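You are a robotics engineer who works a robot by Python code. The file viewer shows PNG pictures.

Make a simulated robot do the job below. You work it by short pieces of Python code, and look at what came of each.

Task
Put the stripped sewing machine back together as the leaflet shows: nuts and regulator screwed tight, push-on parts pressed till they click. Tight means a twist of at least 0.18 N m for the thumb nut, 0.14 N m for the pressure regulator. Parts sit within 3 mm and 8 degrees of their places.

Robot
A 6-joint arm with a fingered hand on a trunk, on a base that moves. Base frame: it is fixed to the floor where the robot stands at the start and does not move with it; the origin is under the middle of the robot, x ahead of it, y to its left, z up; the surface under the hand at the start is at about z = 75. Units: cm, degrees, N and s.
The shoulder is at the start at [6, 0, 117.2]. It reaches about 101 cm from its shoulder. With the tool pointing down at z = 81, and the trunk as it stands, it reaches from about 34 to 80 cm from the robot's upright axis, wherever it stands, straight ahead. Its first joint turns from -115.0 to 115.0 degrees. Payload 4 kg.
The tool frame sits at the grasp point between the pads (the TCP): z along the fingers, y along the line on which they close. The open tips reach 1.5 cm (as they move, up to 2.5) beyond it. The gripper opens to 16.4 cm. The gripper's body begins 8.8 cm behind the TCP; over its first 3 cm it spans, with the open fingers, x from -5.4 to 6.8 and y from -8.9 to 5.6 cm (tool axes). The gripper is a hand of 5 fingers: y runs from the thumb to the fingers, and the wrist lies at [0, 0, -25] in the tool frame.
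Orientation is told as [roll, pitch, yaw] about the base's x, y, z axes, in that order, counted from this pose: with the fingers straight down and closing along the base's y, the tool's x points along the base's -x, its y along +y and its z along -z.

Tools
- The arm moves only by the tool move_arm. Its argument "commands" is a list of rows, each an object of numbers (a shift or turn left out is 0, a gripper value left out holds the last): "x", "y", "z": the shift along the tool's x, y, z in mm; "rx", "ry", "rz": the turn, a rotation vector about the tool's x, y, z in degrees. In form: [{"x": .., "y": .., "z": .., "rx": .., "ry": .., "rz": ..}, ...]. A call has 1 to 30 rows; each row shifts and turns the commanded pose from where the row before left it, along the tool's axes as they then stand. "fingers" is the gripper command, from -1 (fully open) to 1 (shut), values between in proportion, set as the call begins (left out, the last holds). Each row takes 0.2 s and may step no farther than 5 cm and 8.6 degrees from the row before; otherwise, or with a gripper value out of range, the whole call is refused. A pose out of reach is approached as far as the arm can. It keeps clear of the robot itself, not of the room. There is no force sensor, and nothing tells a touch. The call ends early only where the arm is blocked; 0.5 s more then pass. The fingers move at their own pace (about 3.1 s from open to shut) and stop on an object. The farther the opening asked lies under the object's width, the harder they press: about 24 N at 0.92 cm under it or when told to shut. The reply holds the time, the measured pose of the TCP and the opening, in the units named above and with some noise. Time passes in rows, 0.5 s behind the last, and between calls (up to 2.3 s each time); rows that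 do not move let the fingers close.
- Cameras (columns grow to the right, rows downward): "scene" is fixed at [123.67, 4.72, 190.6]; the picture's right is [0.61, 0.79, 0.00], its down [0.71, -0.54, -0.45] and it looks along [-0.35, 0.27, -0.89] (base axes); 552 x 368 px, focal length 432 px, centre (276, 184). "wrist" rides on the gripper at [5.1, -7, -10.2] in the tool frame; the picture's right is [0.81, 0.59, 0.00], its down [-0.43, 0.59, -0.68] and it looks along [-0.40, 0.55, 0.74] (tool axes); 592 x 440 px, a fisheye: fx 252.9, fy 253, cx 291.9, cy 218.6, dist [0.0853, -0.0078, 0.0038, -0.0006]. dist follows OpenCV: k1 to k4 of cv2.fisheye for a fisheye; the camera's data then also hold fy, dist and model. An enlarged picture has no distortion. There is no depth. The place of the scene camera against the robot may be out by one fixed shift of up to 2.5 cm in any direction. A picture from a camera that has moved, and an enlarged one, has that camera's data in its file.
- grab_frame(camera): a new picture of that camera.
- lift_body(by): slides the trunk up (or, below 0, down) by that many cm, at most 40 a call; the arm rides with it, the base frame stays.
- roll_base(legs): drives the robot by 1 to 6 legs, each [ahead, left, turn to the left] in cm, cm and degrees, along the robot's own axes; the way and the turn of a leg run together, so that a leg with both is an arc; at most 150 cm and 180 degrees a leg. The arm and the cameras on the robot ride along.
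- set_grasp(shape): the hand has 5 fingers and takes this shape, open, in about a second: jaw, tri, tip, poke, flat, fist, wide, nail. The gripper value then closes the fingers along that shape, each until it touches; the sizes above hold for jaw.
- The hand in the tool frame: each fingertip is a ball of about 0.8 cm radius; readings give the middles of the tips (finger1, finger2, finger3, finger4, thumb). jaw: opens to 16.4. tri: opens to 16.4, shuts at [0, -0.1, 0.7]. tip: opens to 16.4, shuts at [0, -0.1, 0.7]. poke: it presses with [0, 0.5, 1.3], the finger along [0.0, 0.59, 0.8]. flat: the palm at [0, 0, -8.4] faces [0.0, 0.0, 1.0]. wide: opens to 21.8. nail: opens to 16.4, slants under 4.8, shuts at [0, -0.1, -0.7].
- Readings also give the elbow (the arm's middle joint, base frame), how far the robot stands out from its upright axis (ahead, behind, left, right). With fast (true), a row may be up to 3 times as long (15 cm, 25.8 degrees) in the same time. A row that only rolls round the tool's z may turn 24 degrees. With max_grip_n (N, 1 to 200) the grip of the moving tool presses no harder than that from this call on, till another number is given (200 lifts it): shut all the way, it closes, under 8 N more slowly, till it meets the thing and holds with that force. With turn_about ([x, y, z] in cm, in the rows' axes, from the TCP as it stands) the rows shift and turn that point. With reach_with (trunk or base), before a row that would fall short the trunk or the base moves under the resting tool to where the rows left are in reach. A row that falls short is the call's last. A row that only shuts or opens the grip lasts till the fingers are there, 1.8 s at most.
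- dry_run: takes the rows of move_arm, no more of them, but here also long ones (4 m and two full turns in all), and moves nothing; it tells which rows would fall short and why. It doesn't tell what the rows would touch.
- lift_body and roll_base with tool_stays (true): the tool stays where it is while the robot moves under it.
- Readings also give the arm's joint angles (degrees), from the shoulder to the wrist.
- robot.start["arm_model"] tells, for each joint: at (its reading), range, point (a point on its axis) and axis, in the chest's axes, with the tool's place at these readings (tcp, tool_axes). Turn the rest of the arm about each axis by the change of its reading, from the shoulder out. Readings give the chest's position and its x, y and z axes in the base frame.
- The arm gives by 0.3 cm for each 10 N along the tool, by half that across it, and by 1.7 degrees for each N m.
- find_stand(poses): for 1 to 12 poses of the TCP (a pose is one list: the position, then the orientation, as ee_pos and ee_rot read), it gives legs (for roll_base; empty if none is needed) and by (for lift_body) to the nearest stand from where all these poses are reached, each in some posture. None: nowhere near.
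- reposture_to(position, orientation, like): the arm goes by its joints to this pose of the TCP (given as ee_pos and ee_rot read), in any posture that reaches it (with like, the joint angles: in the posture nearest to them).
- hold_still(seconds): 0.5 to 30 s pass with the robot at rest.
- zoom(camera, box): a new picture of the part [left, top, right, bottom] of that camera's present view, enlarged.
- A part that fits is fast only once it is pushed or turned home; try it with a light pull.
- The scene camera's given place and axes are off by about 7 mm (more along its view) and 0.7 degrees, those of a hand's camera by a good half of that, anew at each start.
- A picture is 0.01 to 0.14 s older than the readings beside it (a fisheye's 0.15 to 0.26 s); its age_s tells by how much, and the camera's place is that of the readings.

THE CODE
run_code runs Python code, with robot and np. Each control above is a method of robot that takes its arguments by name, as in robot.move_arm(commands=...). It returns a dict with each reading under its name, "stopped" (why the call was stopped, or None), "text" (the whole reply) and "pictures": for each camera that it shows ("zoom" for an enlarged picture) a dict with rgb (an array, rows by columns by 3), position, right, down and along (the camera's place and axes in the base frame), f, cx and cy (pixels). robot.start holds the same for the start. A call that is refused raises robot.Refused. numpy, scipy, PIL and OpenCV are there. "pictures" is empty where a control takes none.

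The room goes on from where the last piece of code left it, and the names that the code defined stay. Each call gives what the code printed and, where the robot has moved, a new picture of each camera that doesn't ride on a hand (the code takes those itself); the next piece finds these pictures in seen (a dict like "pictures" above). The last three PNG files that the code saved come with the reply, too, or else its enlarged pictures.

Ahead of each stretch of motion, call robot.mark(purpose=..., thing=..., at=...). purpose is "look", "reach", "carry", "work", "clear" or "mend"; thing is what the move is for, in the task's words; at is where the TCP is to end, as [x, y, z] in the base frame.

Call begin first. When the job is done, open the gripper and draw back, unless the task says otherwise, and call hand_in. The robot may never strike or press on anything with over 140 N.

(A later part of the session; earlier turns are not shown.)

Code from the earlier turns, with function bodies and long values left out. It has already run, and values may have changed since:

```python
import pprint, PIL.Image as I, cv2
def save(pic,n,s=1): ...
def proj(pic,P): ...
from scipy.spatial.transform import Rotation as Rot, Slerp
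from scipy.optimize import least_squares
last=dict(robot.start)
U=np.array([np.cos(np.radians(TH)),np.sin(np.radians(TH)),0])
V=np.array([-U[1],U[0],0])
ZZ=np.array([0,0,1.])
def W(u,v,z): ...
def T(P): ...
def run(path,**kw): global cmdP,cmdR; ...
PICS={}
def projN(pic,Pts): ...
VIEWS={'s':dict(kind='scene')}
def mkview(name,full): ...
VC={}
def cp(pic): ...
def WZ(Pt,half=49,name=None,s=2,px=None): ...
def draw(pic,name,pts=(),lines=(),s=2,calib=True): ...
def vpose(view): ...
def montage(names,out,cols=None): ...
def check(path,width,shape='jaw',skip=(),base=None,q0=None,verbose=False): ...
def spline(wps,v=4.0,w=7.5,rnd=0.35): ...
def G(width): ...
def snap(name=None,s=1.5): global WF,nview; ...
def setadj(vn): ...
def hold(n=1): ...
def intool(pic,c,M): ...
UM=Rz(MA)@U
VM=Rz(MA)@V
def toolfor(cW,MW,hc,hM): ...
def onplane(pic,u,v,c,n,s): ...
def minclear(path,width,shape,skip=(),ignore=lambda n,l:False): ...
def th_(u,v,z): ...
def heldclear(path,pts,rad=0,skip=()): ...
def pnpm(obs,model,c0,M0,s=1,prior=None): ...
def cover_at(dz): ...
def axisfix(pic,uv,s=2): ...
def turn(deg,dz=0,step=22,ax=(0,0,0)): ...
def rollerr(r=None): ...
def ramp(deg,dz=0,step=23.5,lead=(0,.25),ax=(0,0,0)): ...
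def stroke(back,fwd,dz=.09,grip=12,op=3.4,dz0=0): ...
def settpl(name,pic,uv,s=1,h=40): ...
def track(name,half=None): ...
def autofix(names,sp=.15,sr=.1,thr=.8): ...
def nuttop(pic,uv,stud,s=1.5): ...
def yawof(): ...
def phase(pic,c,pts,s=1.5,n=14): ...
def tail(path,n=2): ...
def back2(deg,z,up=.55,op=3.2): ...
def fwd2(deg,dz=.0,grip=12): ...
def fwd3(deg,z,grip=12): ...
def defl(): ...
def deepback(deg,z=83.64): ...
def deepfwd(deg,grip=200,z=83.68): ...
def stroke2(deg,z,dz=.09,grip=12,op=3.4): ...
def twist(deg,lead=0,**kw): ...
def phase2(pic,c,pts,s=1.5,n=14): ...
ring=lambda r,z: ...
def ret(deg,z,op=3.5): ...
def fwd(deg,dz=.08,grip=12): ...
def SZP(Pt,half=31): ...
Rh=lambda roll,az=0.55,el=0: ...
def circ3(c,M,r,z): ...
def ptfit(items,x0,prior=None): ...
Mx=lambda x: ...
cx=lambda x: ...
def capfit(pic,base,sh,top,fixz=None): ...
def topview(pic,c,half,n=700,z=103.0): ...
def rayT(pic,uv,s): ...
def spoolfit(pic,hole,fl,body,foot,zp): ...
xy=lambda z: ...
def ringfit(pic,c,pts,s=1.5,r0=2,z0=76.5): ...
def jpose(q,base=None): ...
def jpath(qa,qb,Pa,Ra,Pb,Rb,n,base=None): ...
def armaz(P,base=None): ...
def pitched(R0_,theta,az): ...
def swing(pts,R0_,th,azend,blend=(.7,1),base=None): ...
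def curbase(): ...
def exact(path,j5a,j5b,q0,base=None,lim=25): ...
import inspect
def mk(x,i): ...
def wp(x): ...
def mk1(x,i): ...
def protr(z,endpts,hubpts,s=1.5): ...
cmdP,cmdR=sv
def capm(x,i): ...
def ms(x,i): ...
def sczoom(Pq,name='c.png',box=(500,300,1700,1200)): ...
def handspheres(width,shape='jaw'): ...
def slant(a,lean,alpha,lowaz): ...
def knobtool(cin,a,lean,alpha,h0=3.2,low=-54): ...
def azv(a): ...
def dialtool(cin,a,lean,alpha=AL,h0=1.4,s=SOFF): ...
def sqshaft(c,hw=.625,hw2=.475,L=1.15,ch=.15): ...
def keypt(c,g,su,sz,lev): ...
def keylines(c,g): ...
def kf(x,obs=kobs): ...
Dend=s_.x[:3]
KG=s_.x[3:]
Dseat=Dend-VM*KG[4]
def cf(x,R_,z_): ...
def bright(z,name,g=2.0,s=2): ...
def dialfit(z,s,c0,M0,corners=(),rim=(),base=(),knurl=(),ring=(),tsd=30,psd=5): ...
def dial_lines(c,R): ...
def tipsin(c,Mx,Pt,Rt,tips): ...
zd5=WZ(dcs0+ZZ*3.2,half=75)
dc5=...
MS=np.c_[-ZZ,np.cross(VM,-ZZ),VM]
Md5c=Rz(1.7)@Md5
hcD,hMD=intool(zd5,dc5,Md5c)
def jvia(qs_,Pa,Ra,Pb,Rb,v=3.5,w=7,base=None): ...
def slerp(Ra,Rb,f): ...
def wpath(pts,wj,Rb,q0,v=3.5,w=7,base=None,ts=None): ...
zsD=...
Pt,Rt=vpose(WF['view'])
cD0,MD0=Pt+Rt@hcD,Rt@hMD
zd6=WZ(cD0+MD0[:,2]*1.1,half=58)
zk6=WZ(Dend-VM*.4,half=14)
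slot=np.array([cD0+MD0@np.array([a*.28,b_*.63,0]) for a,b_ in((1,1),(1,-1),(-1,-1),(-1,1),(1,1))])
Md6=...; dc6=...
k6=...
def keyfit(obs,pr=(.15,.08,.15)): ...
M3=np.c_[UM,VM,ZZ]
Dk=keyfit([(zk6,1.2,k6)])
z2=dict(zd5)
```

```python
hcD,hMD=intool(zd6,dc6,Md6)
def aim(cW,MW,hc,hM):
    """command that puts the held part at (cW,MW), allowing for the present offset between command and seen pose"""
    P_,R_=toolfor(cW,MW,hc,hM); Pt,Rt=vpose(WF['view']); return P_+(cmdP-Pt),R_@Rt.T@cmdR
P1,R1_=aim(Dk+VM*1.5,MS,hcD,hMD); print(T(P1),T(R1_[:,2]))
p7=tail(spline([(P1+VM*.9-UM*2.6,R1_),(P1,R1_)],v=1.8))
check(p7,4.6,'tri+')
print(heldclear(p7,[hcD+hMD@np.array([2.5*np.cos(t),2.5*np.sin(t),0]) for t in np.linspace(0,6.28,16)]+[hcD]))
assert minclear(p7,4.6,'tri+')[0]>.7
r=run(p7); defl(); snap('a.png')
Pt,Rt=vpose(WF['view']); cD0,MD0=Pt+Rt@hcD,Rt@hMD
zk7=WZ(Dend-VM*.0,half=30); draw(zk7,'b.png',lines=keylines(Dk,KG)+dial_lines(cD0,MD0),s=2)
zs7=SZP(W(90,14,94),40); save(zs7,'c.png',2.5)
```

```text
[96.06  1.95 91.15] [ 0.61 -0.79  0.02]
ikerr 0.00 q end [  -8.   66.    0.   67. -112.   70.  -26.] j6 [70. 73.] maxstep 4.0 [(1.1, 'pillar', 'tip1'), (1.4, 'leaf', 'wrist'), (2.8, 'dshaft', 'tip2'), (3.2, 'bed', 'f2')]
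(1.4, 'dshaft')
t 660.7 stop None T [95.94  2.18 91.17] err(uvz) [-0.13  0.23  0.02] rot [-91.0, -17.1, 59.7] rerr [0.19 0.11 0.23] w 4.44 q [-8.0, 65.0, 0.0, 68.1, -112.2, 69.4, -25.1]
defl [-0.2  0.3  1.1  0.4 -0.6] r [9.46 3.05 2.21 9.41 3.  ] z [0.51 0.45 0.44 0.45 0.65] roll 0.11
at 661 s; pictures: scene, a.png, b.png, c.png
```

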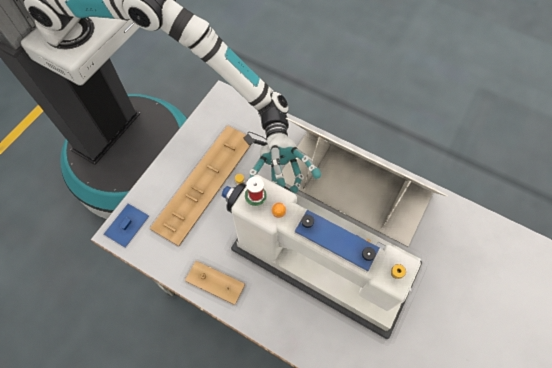

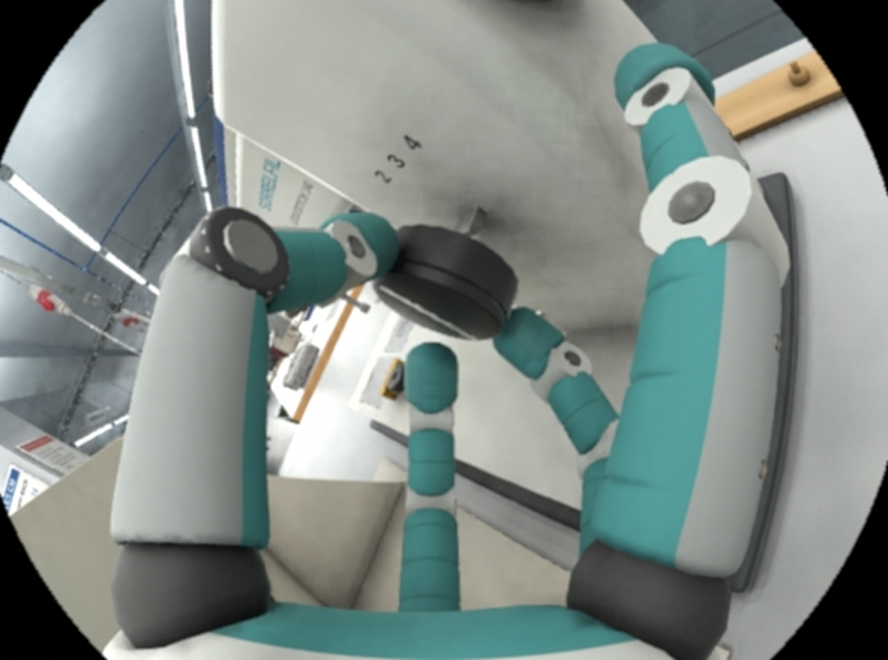

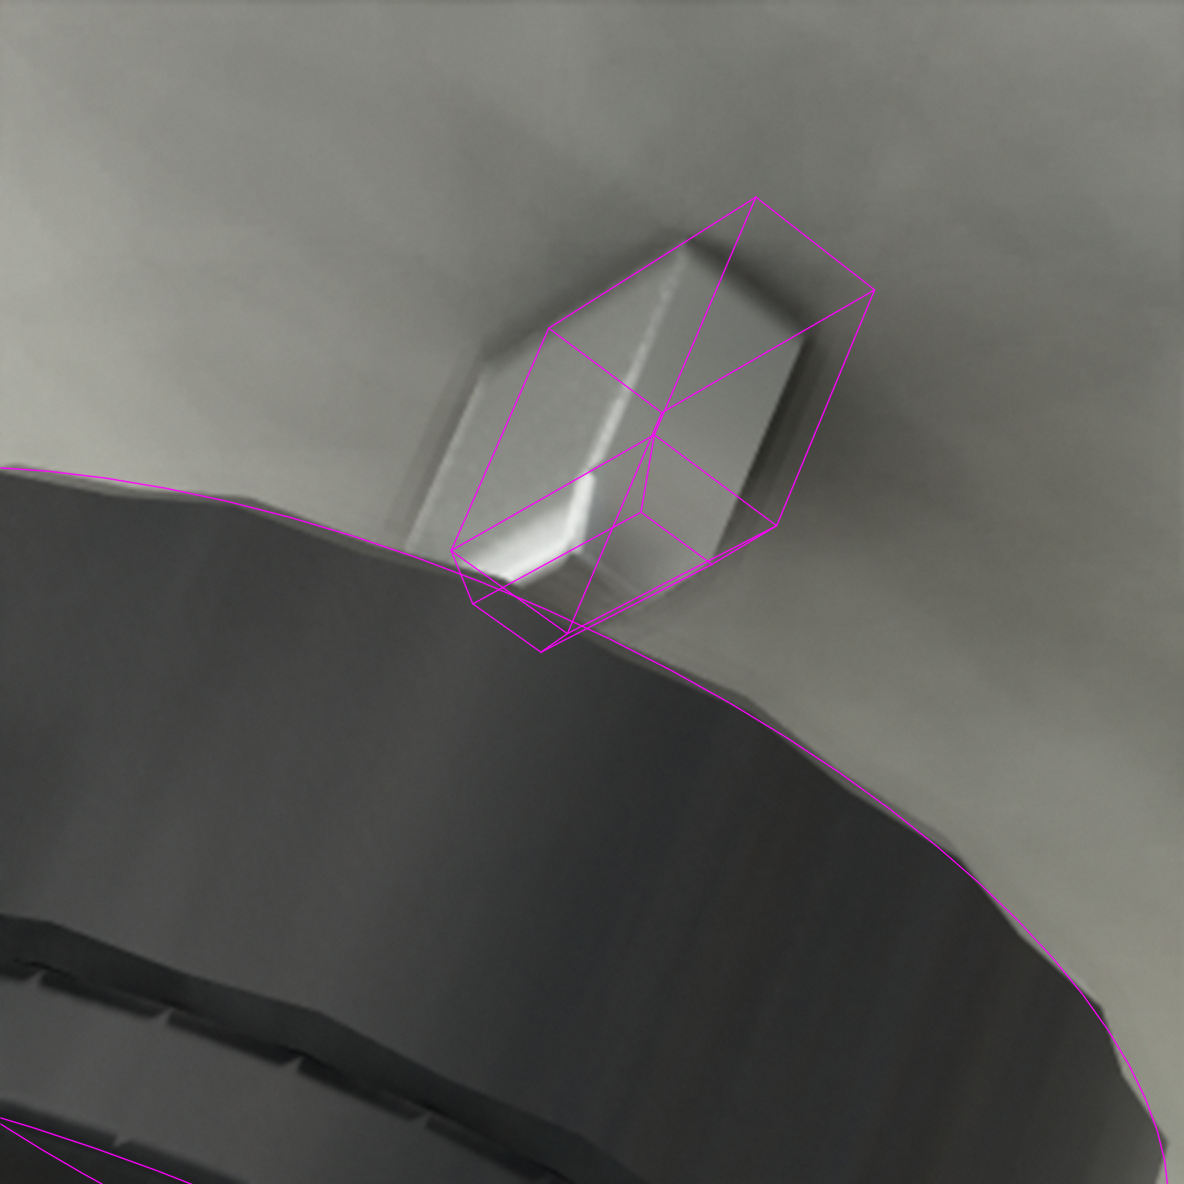

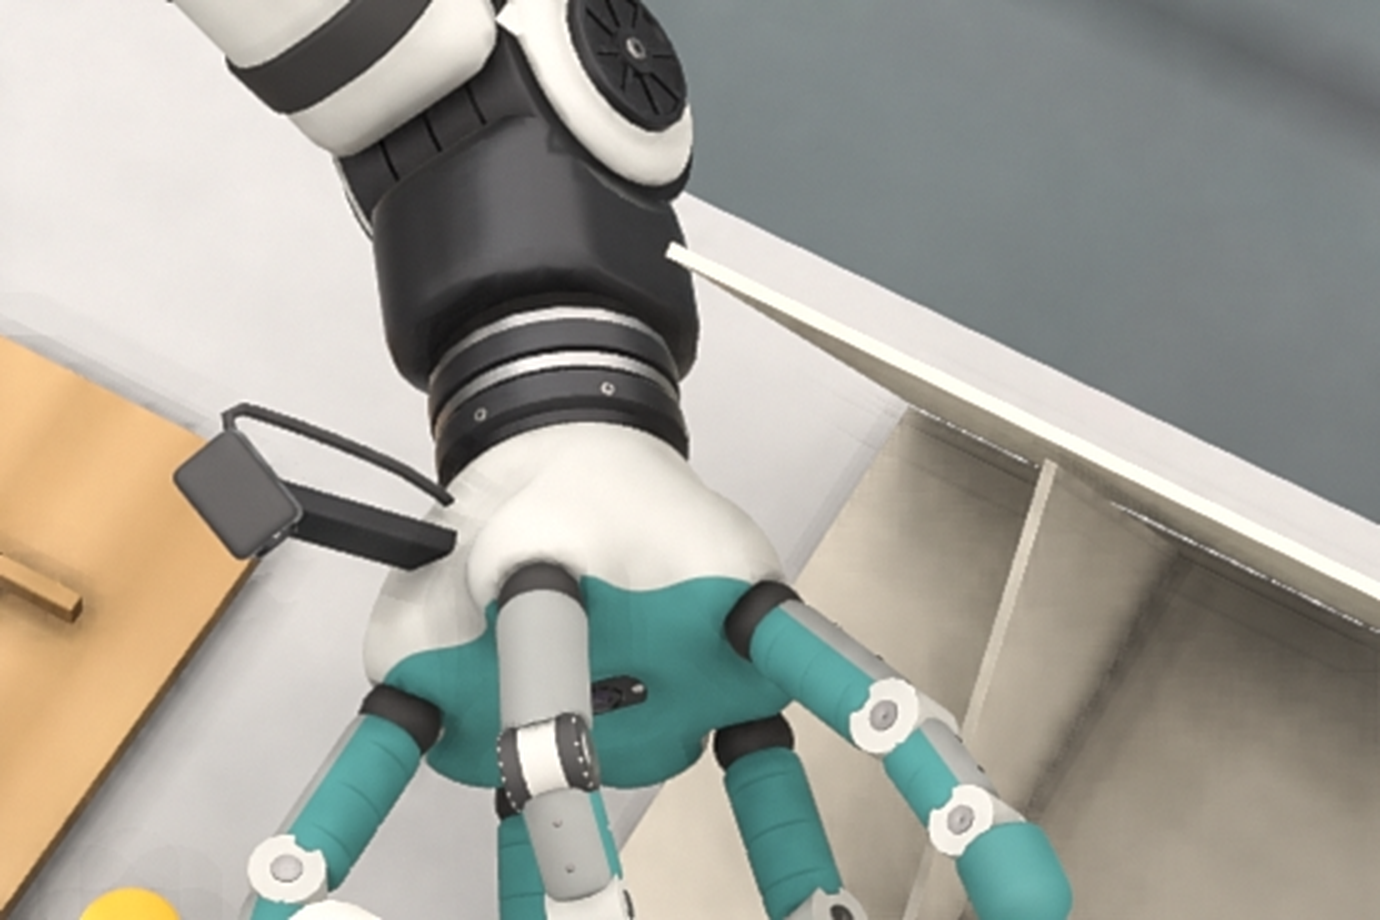

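```python
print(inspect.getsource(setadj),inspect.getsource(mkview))
v=VIEWS[WF['view']]; print(T(v['P']),T(v['cmd'][0]),T(v['read'][0]),T(Pt))
v6=VIEWS[zd6['view']]; print(T(v6['P']),T(v6['cmd'][0]),T(v6['read'][0]),T(vpose(zd6['view'])[0]))
for i in range(3):
    p=robot.grab_frame(camera='wrist')['pictures']['wrist']; print(T(p['position']),T(WF['position']),p.get('age_s'))
b=curbase()
print('fk',T(jpose(np.array(last['joint angles']))[0]),last['chest position'],last['chest axes'])
```

```text
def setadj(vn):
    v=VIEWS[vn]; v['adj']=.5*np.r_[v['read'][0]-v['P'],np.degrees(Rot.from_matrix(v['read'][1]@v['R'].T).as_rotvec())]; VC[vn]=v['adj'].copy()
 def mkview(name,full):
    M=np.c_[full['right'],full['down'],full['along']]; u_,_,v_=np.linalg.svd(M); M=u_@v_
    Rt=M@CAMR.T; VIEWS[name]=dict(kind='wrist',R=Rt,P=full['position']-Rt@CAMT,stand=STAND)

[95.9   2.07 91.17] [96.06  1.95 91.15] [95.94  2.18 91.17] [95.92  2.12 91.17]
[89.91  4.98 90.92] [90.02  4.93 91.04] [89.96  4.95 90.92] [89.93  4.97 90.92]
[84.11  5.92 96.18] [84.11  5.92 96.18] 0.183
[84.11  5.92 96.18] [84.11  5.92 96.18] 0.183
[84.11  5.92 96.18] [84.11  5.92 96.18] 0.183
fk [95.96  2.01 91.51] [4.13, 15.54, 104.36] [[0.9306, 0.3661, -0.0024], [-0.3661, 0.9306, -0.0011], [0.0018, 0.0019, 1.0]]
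at 661 s; pictures: none, as the robot has not moved
```

```python
k7={(-1,1,2):(689,243),(-1,-1,2):(806,335),(1,1,2):(483,362),(-1,1,1):(590,473),(-1,1,0):(576,552),(-1,-1,0):(644,599),(-1,-1,1):(710,563)}
def f(x):
    g=x[6:11]
    return np.r_[kf(np.r_[Dend+M3@x[:3],g],[(zk6,1.2,k6)])/.012,kf(np.r_[Dend+M3@x[3:6],g],[(zk7,2,k7)])/.01,x[:3]/.12,(x[3:6]-x[:3])/np.array([.06,.12,.12]),(g-np.array([.6,.25,.1,.18,1.09]))/.02]
s_=least_squares(f,np.r_[np.zeros(6),KG]); print(s_.x,np.sqrt(np.diag(np.linalg.inv(s_.jac.T@s_.jac))))
Dk7=Dend+M3@s_.x[3:6]; print('key',T(Dk7),'slot',T(cD0),'offset',M3.T@(Dk7-cD0))
tp=np.array(last['fingertips']); f3=Pt+Rt@tp[2]
zs8=SZP(f3+VM*3,31); 
P6,R6=vpose(zd6['view'])
im=I.fromarray(zs8['rgb'].astype(np.uint8)).resize((552*4,368*4),I.BICUBIC); im.crop((500,250,1700,1200)).save('c.png')
im=I.fromarray(zsD['rgb'].astype(np.uint8)).resize((552*4,368*4),I.BICUBIC); im.crop((700,0,1900,950)).save('b.png')
```

```text
[ 0.01 -0.1   0.01  0.07  0.11  0.13  0.6   0.25  0.11  0.19  1.08] [0.09 0.05 0.03 0.1  0.06 0.04 0.01 0.   0.01 0.01 0.01]
key [96.57 -1.78 91.05] slot [96.38 -0.32 91.09] offset [ 0.17 -1.46 -0.04]
at 661 s; pictures: c.png, b.png
```

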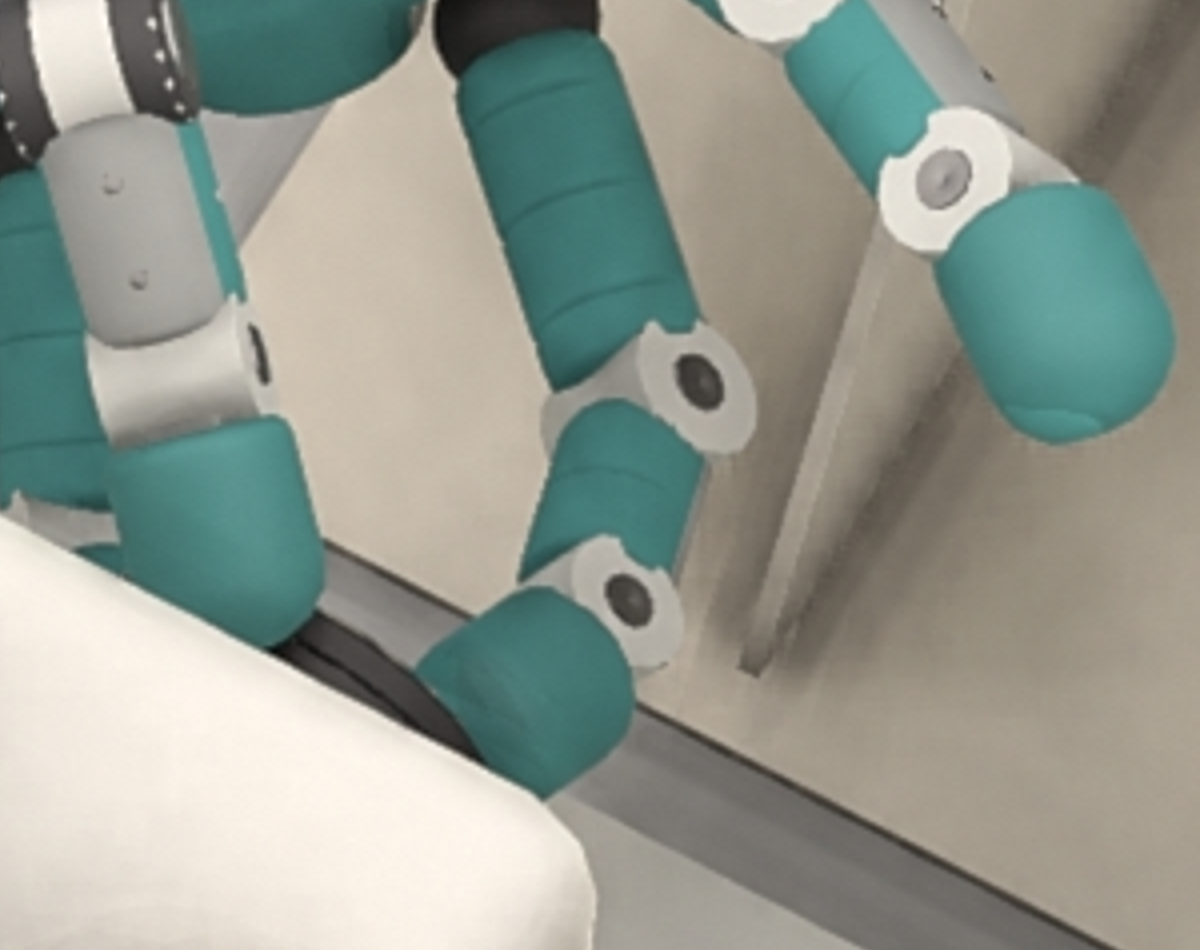

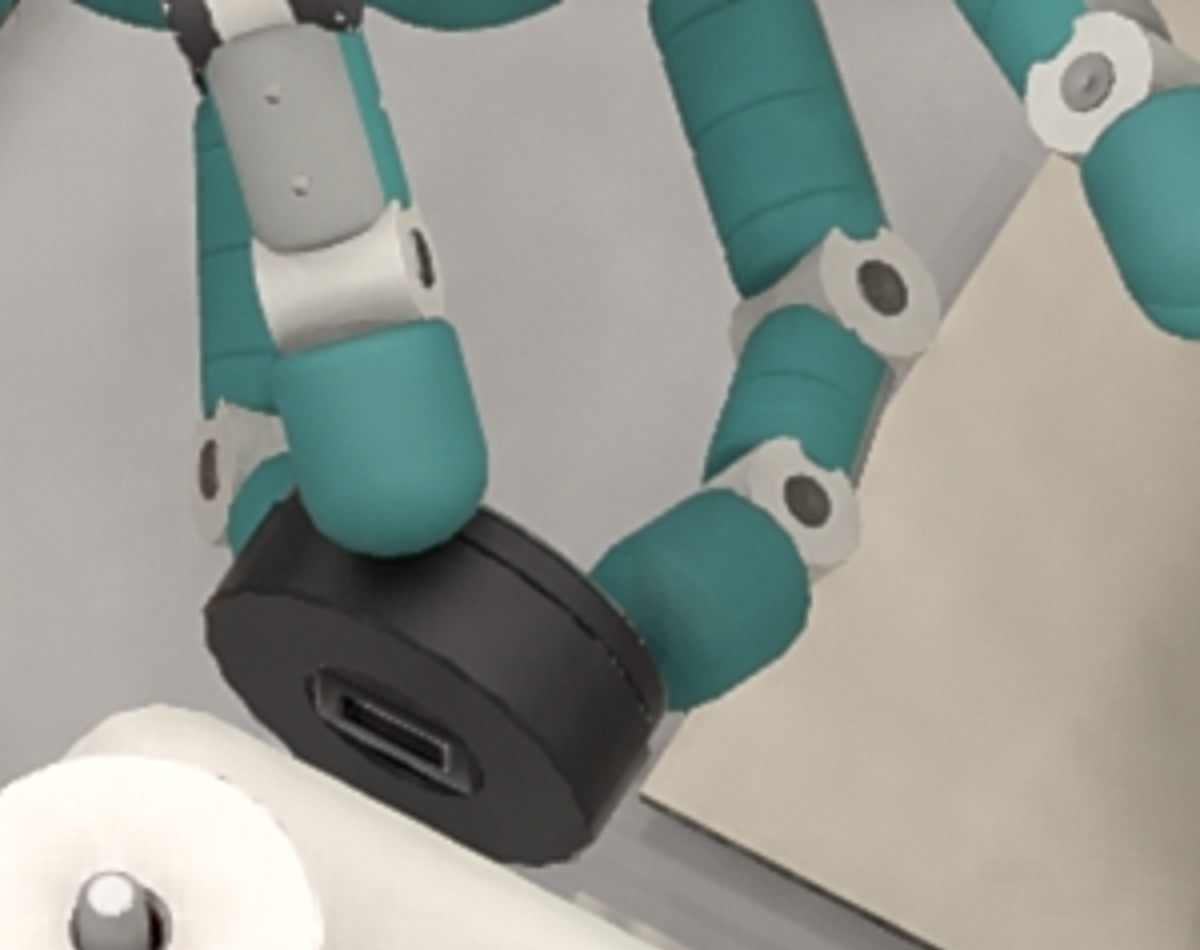

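```python
A_=[((273,94),95.3),((300,185),95.0),((807,500),90.0),((1087,82),97.0)]
B_=[(112,183),(139,280),(629,601),(944,178)]
for (uv,zz),uv2 in zip(A_,B_):
    X=onplane(zsD,uv[0]+700,uv[1],W(0,0,zz),ZZ,4); h=R6.T@(X-P6); X2=Pt+Rt@h
    Y=onplane(zs8,uv2[0]+500,uv2[1]+250,X2,ZZ,4); print(T(X),'seen minus model',M3.T@(Y-X2))
print('slot in scene, then',T(onplane(zsD,700+396,732,dc6,VM,4)),T(onplane(zsD,700+396,732,dc6,ZZ,4)),'model',T(dc6))
```

```text
[86.44  6.58 95.3 ] seen minus model [ 0.13 -0.13  0.  ]
[87.18  5.92 95.  ] seen minus model [ 0.14 -0.18  0.  ]
[92.51  7.77 90.  ] seen minus model [ 0.04 -0.21  0.  ]
[94.29 10.26 97.  ] seen minus model [ 0.05 -0.18  0.  ]
slot in scene, then [90.36  2.54 91.  ] [90.29  2.65 90.74] model [90.4   2.54 90.74]
at 661 s; pictures: none, as the robot has not moved
```

```python
Pd0=cmdP+UM*.14-ZZ*.03; Rd=cmdR.copy()
pth=[(Pd0-VM*d,Rd) for d in (.5,1.0,1.3,1.5,1.7,1.9,2.05)]
print(minclear(pth,4.6,'tri+',skip=('dshaft',)))
r=run(pth); defl(); snap('a.png')
Pt,Rt=vpose(WF['view']); cD0,MD0=Pt+Rt@hcD,Rt@hMD
zd8=WZ(cD0+MD0[:,2]*.6,half=62); z2=dict(zd8); z2['rgb']=np.clip(zd8['rgb'].astype(float)*1.6,0,255); draw(z2,'b.png',lines=dial_lines(cD0,MD0),s=2)
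print(T(cD0))
```

```text
(0.8, 'pillar', 'nail')
t 662.4 stop None T [96.18  0.01 91.03] err(uvz) [-0.04  0.12 -0.09] rot [-91.0, -17.1, 59.7] rerr [0.19 0.11 0.23] w 4.49 q [-6.2, 65.1, 0.0, 68.3, -113.7, 68.3, -24.4]
defl [-0.2 -0.2  1.1  0.4 -0.6] r [9.46 3.23 2.21 9.41 3.  ] z [0.51 0.61 0.44 0.45 0.65] roll 0.11
[96.66 -2.48 90.93]
at 662 s; pictures: scene, a.png, b.png
```

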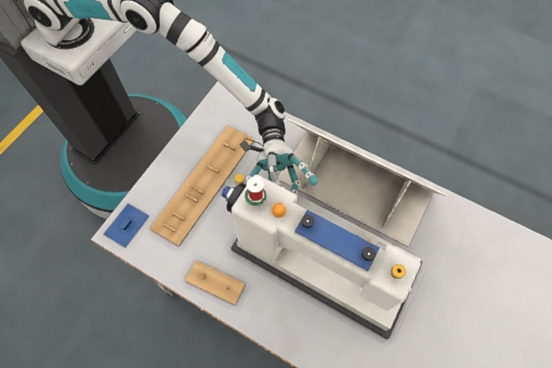

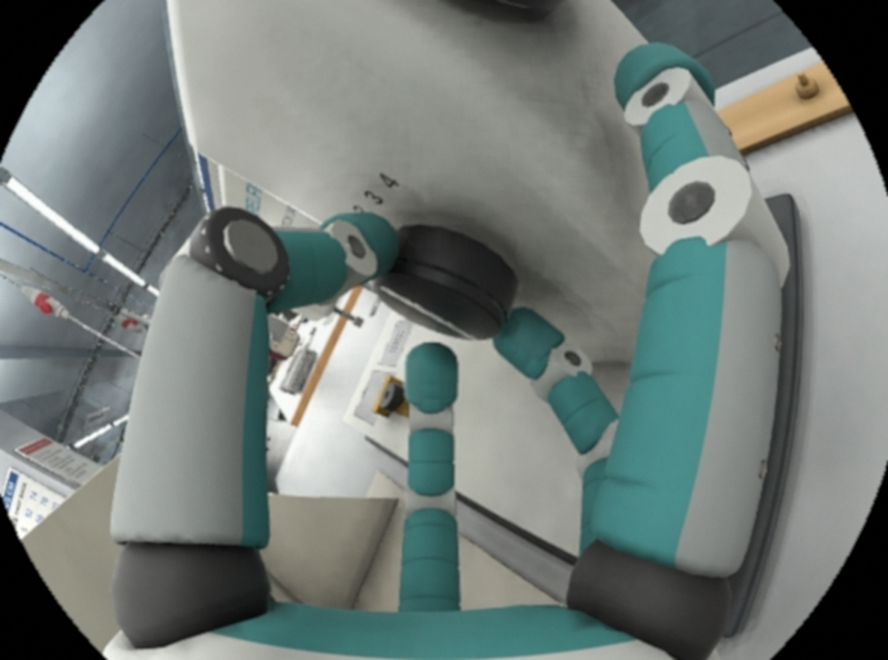

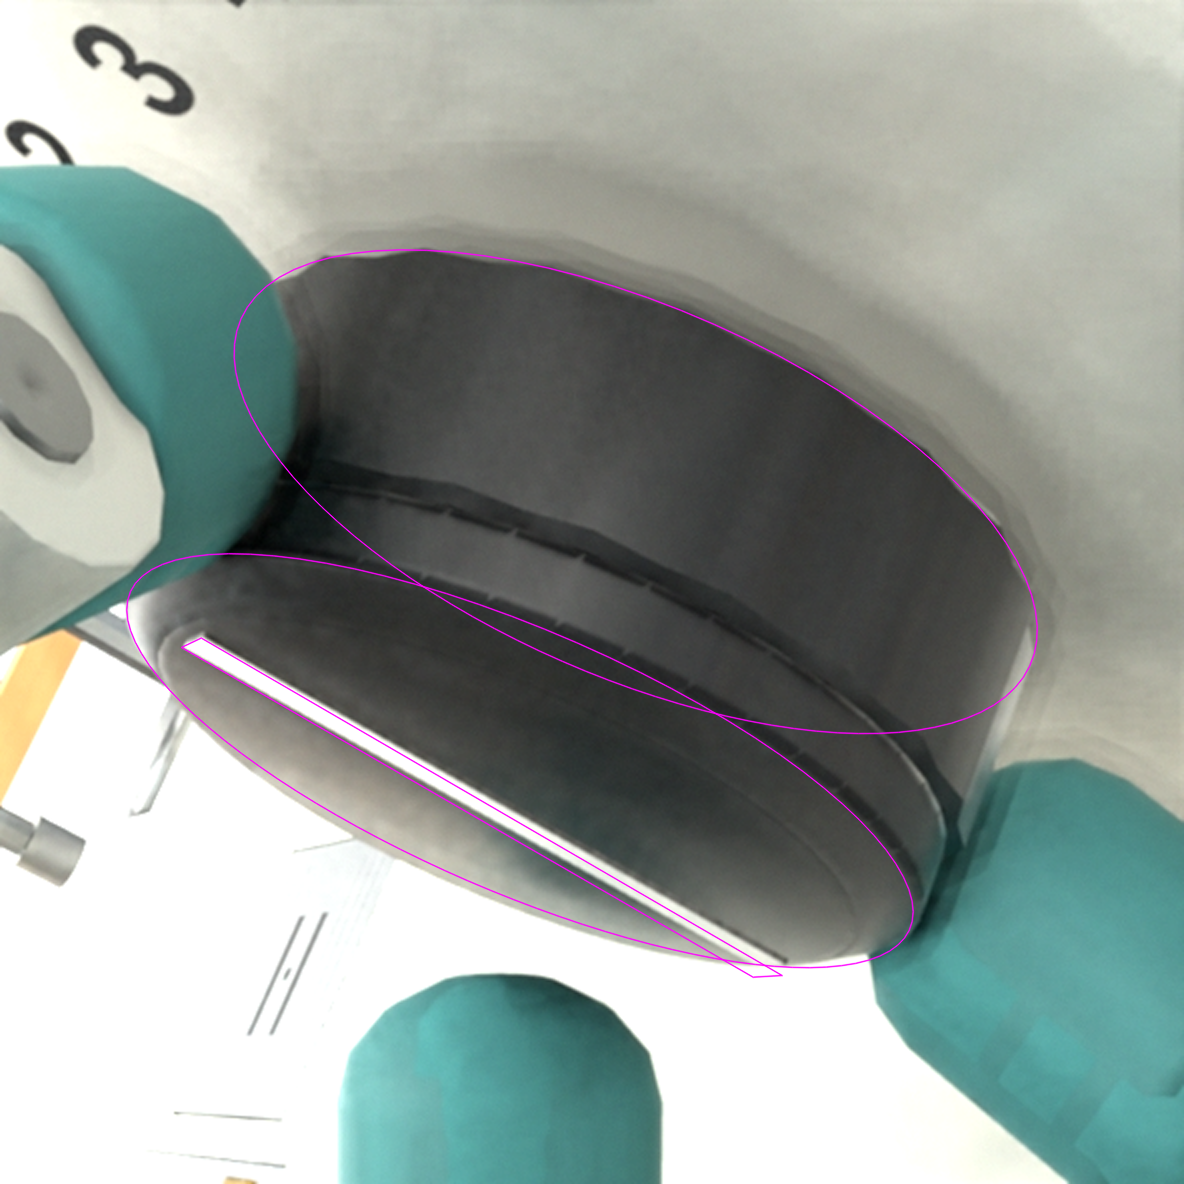

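```python
Pd1=cmdP.copy()
robot.mark(purpose='work',thing='dial',at=[float(x) for x in Pd1-VM*.5])
r=run([(Pd1-VM*d+UM*e_,Rd) for d,e_ in ((.2,0),(.4,0),(.55,.03))]); defl(); snap()
Pt,Rt=vpose(WF['view']); cD0,MD0=Pt+Rt@hcD,Rt@hMD
zd9=WZ(cD0+MD0[:,2]*.3,half=66); z2=dict(zd9); z2['rgb']=np.clip(zd9['rgb'].astype(float)*1.6,0,255); draw(z2,'b.png',lines=dial_lines(cD0,MD0),s=2)
print(T(cD0))
```

```text
t 663.5 stop None T [96.07 -0.3  91.  ] err(uvz) [-0.19  0.36 -0.12] rot [-91.0, -17.1, 59.7] rerr [0.19 0.11 0.23] w 4.43 q [-5.8, 64.9, 0.0, 68.5, -114.0, 68.1, -24.2]
defl [-0.2  1.8  1.1  0.4 -0.6] r [9.46 3.06 2.21 9.41 3.  ] z [0.51 0.64 0.44 0.45 0.65] roll 0.11
[96.54 -2.79 90.95]
at 663 s; pictures: scene, b.png
```

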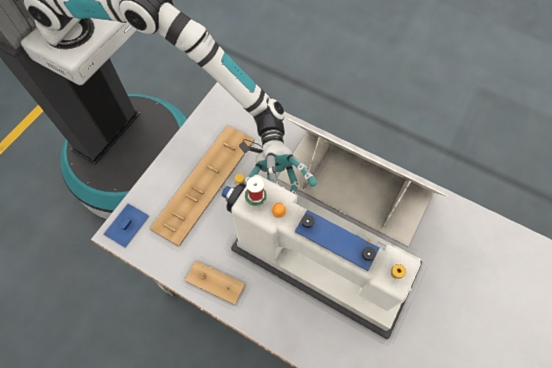

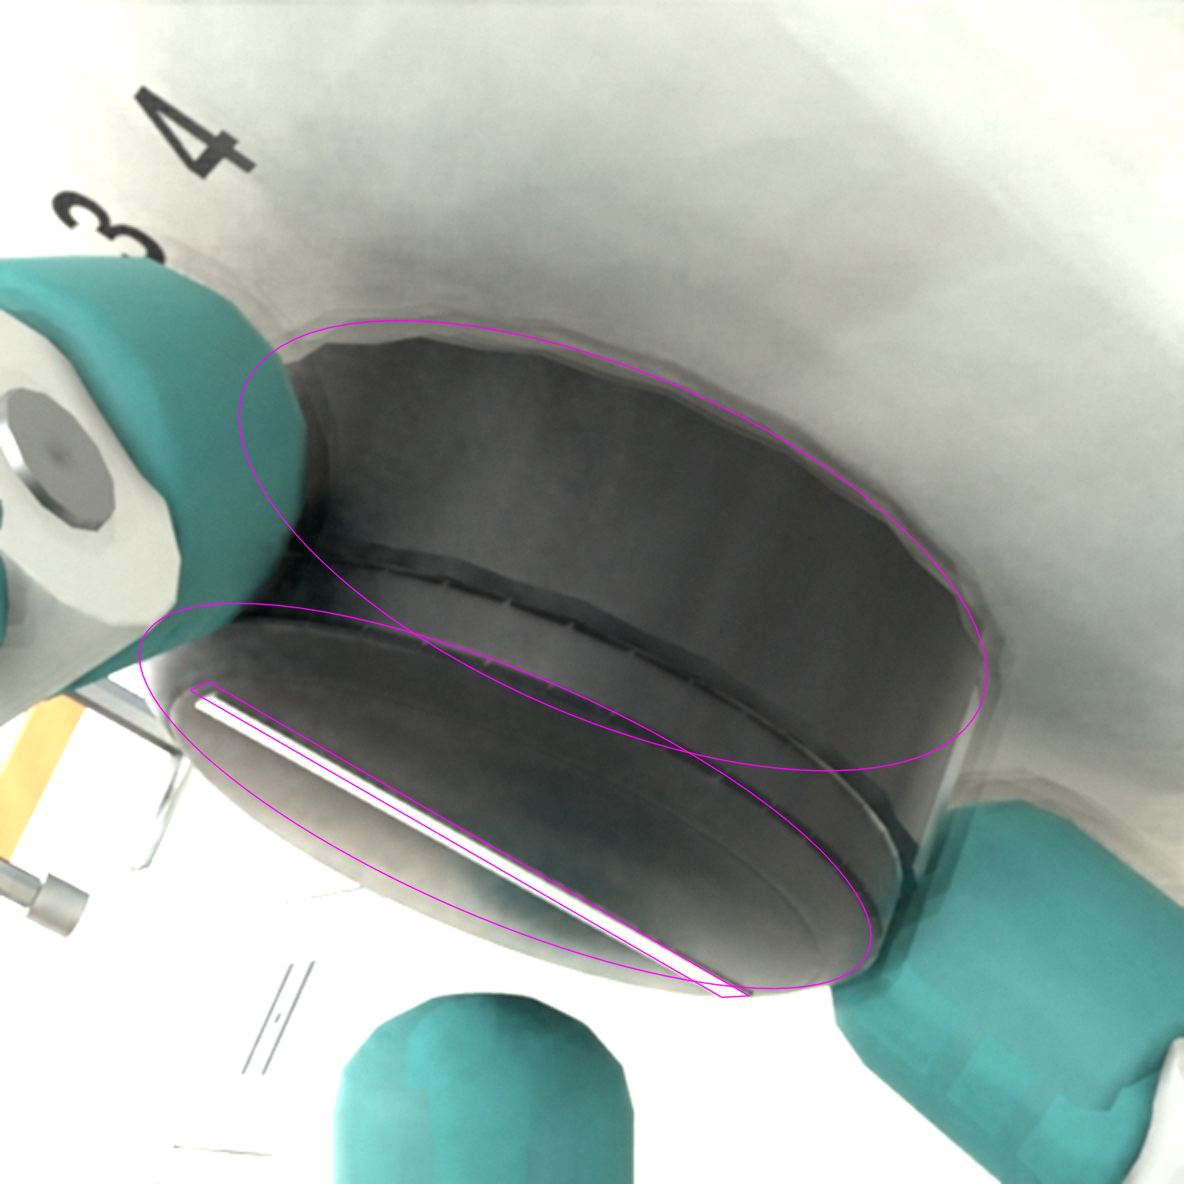

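```python
vn7=zk7['view']; F7=PICS[vn7+'_full']
# correct view 7 so that the key lies at its known place
VC[vn7][:3]+=Dend-Dk7
c4=proj(cp(F7),Dseat+ZZ*3.3-UM*1.2); print(c4)
x0,y0=245,83
im=I.fromarray(F7['rgb'].astype(np.uint8)).crop((x0,y0,x0+45,y0+45)).resize((900,900),I.BICUBIC); im.save('a.png')
z4=WZ(Dseat+ZZ*3.3-UM*.8,half=24); save(z4,'b.png',1.5)
```

```text
[278.82  99.87]
at 663 s; pictures: a.png, b.png
```

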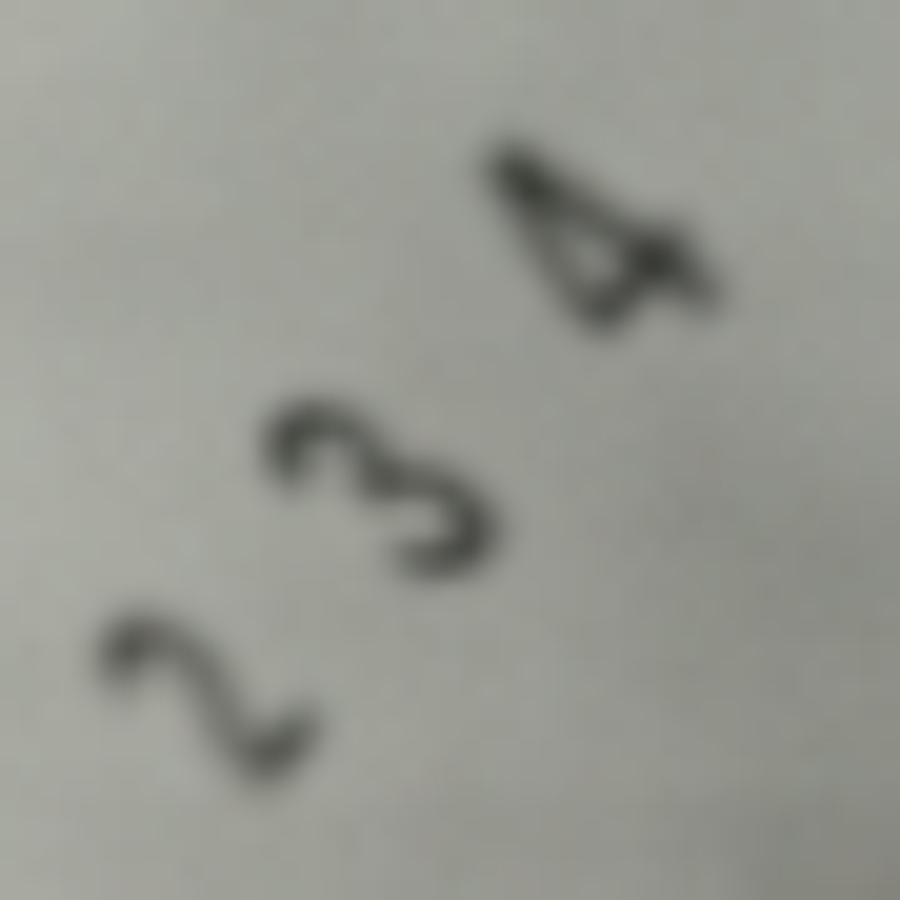

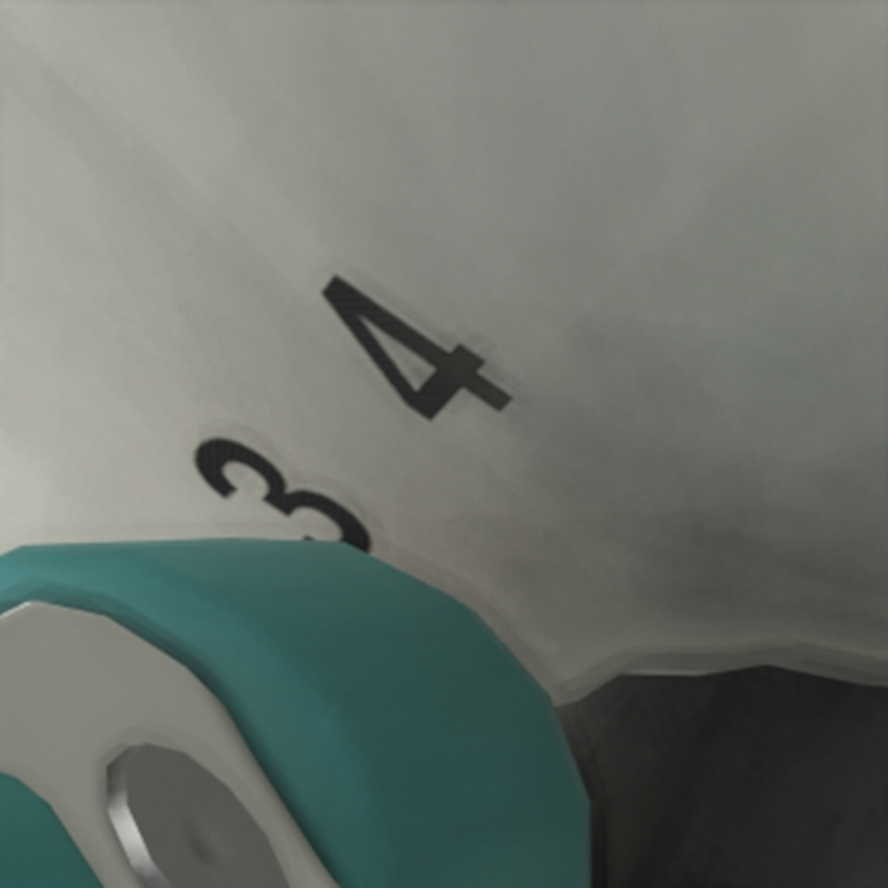

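```python
X4=onplane(F7,277.75,95.9,Dseat,VM,1); print(T(X4),M3.T@(X4-Dseat))
def dialgap(z,s,p4,base):
    vn=z['view']; a0=VC[vn].copy()
    def f(x):
        VC[vn]=a0+np.r_[x[:3],0,0,0]; p=cp(z); r=list(np.ravel(projN(p,X4[None]))*s-np.array(p4))
        q=np.c_[projN(p,circ3(Dseat+VM*x[3],MS,2.5,0))]*s; a,b_=q[:-1],q[1:]; d=b_-a; L=(d**2).sum(1)+1e-12
        for uv in base:
            t=np.clip(((np.array(uv)-a)*d).sum(1)/L,0,1); e=np.array(uv)-(a+t[:,None]*d); k=(e**2).sum(1).argmin(); r.append((d[k,0]*e[k,1]-d[k,1]*e[k,0])/np.sqrt(L[k]))
        return np.r_[np.array(r)/2,x[:3]/.15]
    s_=least_squares(f,[0,0,0,.2]); VC[vn]=a0; print('gap',round(s_.x[3],2),'view',T(s_.x[:3]),'rms',np.sqrt(np.mean(s_.fun**2)).round(2)); return s_.x[3]
dialgap(zd9,2,(218,147),[(327,343),(420,337),(542,352),(672,392),(793,452),(885,520),(955,595),(982,662)])
```

```text
[95.09 -2.98 94.4 ] [-1.41 -0.    3.48]
gap 0.18 view [ 0.03 -0.09 -0.02] rms 1.45
at 663 s; pictures: none, as the robot has not moved
```

```python
Pd2=cmdP.copy()
Pbk=Pd2+VM*2.45-UM*.3
pth=[(Pd2+VM*.2-UM*.03,Rd)]*2+[(Pd2+VM*d-UM*e_,Rd) for d,e_ in ((.7,.1),(1.6,.2),(2.3,.3),(2.45,.3))]
print(minclear(pth,5.8,'tri',skip=('dshaft',)),minclear(pth,5.8,'tri+',skip=('dshaft',)))
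r=run(pth,fingers=G(5.8))
r=run(hold(1),fingers=1,max_grip_n=12); defl(); snap('a.png')
Pt,Rt=vpose(WF['view']); cD0=Dseat+VM*.18
print(tipsin(cD0,MS,Pt,Rt,last['fingertips']))
zd10=WZ(cD0+VM*1.2,half=66); z2=dict(zd10); z2['rgb']=np.clip(zd10['rgb'].astype(float)*1.6,0,255); draw(z2,'b.png',lines=dial_lines(cD0,MS),pts=[X4],s=2)
```

```text
(0.3, 'pillar', 'nail') (0.3, 'pillar', 'nail')
t 665.2 stop None T [95.88  1.96 91.16] err(uvz) [-0.05  0.16  0.04] rot [-91.0, -17.1, 59.7] rerr [0.19 0.11 0.23] w 5.87 q [-7.9, 64.9, 0.0, 68.5, -112.4, 69.5, -24.8]
t 667.9 stop None T [95.88  1.95 91.16] err(uvz) [-0.05  0.15  0.04] rot [-91.0, -17.1, 59.7] rerr [0.19 0.11 0.23] w 0.0 q [-7.9, 64.9, 0.0, 68.5, -112.4, 69.4, -24.8]
defl [  0.2 -16.8   8.2  -0.1   0.8] r [11.74  0.63  0.96 11.62  0.68] z [-1.    1.02  0.98 -0.9   0.82] roll 0.11
[[-0.3  10.53 -1.61]
 [ 0.31  0.25  3.68]
 [ 0.26 -0.68  4.44]
 [-6.85 -6.37 11.29]
 [-0.84  0.26  3.95]]
at 668 s; pictures: scene, a.png, b.png
```

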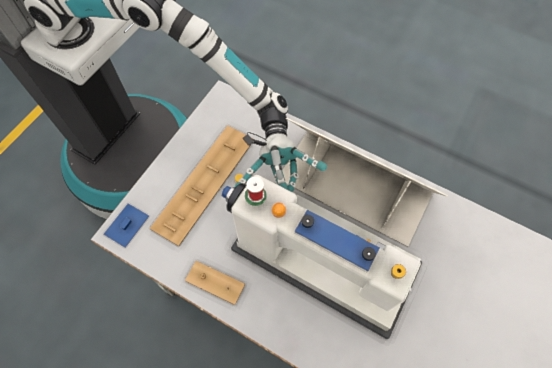

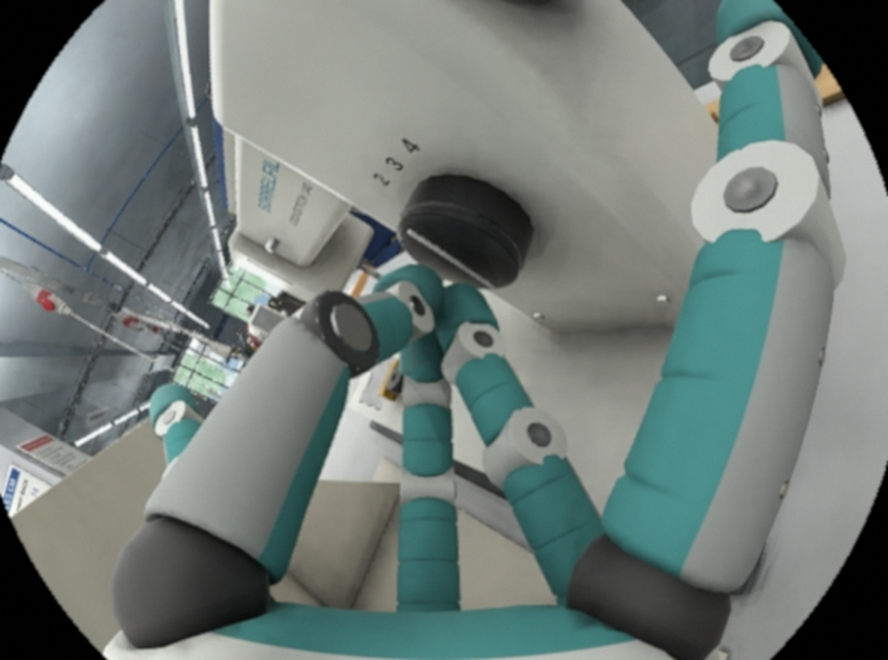

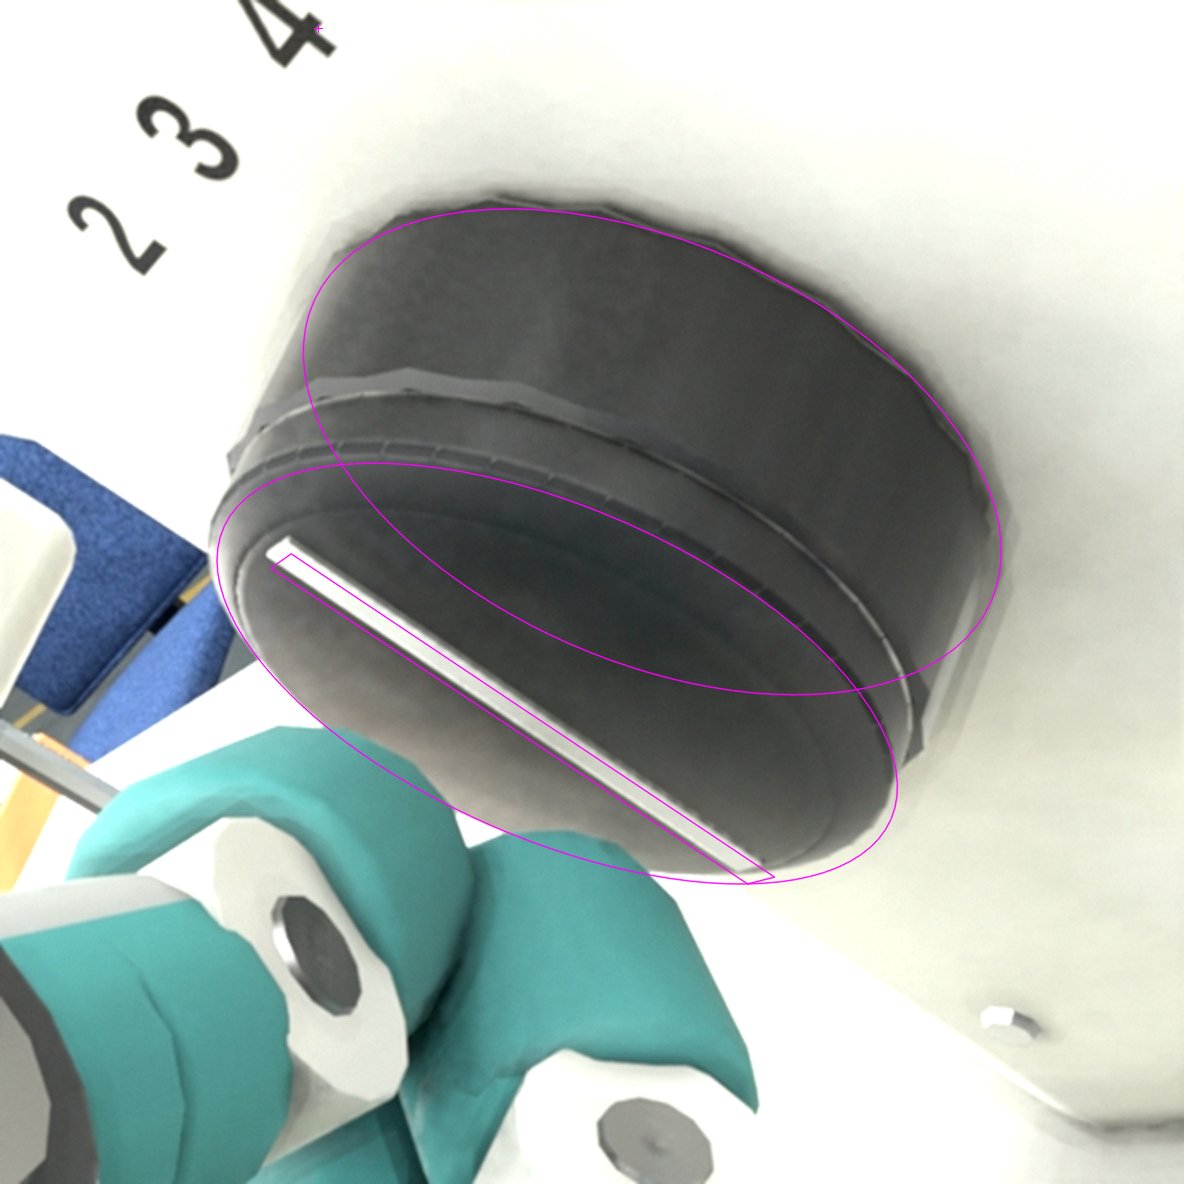

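```python
dialgap(zd10,2,(309,28),[(334,255),(399,214),(495,199),(607,211),(722,248),(827,306),(913,380),(970,455),(993,520)])
Pd3=cmdP.copy()
pth=[(Pd3-VM*d+UM*e_,Rd) for d,e_ in ((.35,.1),(.65,.15),(.95,.22),(1.25,.3),(1.55,.38),(1.75,.43))]
r=run(pth); defl(); snap('a.png')
Pt,Rt=vpose(WF['view']); print(tipsin(cD0,MS,Pt,Rt,last['fingertips']))
zd11=WZ(cD0+VM*.6,half=72); bright(zd11,'b.png',1.5,2)
```

```text
gap 0.12 view [-0.05 -0.   -0.05] rms 0.46
t 669.7 stop None T [96.04  1.04 90.94] err(uvz) [-0.35  0.99 -0.18] rot [-90.9, -17.1, 60.0] rerr [0.24 0.2  0.56] w 0.0 q [-6.8, 65.1, 0.0, 68.2, -113.3, 68.4, -24.6]
defl [  0.4 -11.7  28.3   0.1  -1. ] r [ 9.43  0.45  0.88 10.62  0.57] z [0.55 0.96 0.68 0.   0.72] roll 0.12
[[-0.1   7.45 -2.41]
 [ 0.36 -0.09  2.88]
 [ 0.11 -0.78  3.77]
 [-6.13 -6.5   9.15]
 [-0.57  0.01  3.12]]
at 670 s; pictures: scene, a.png, b.png
```

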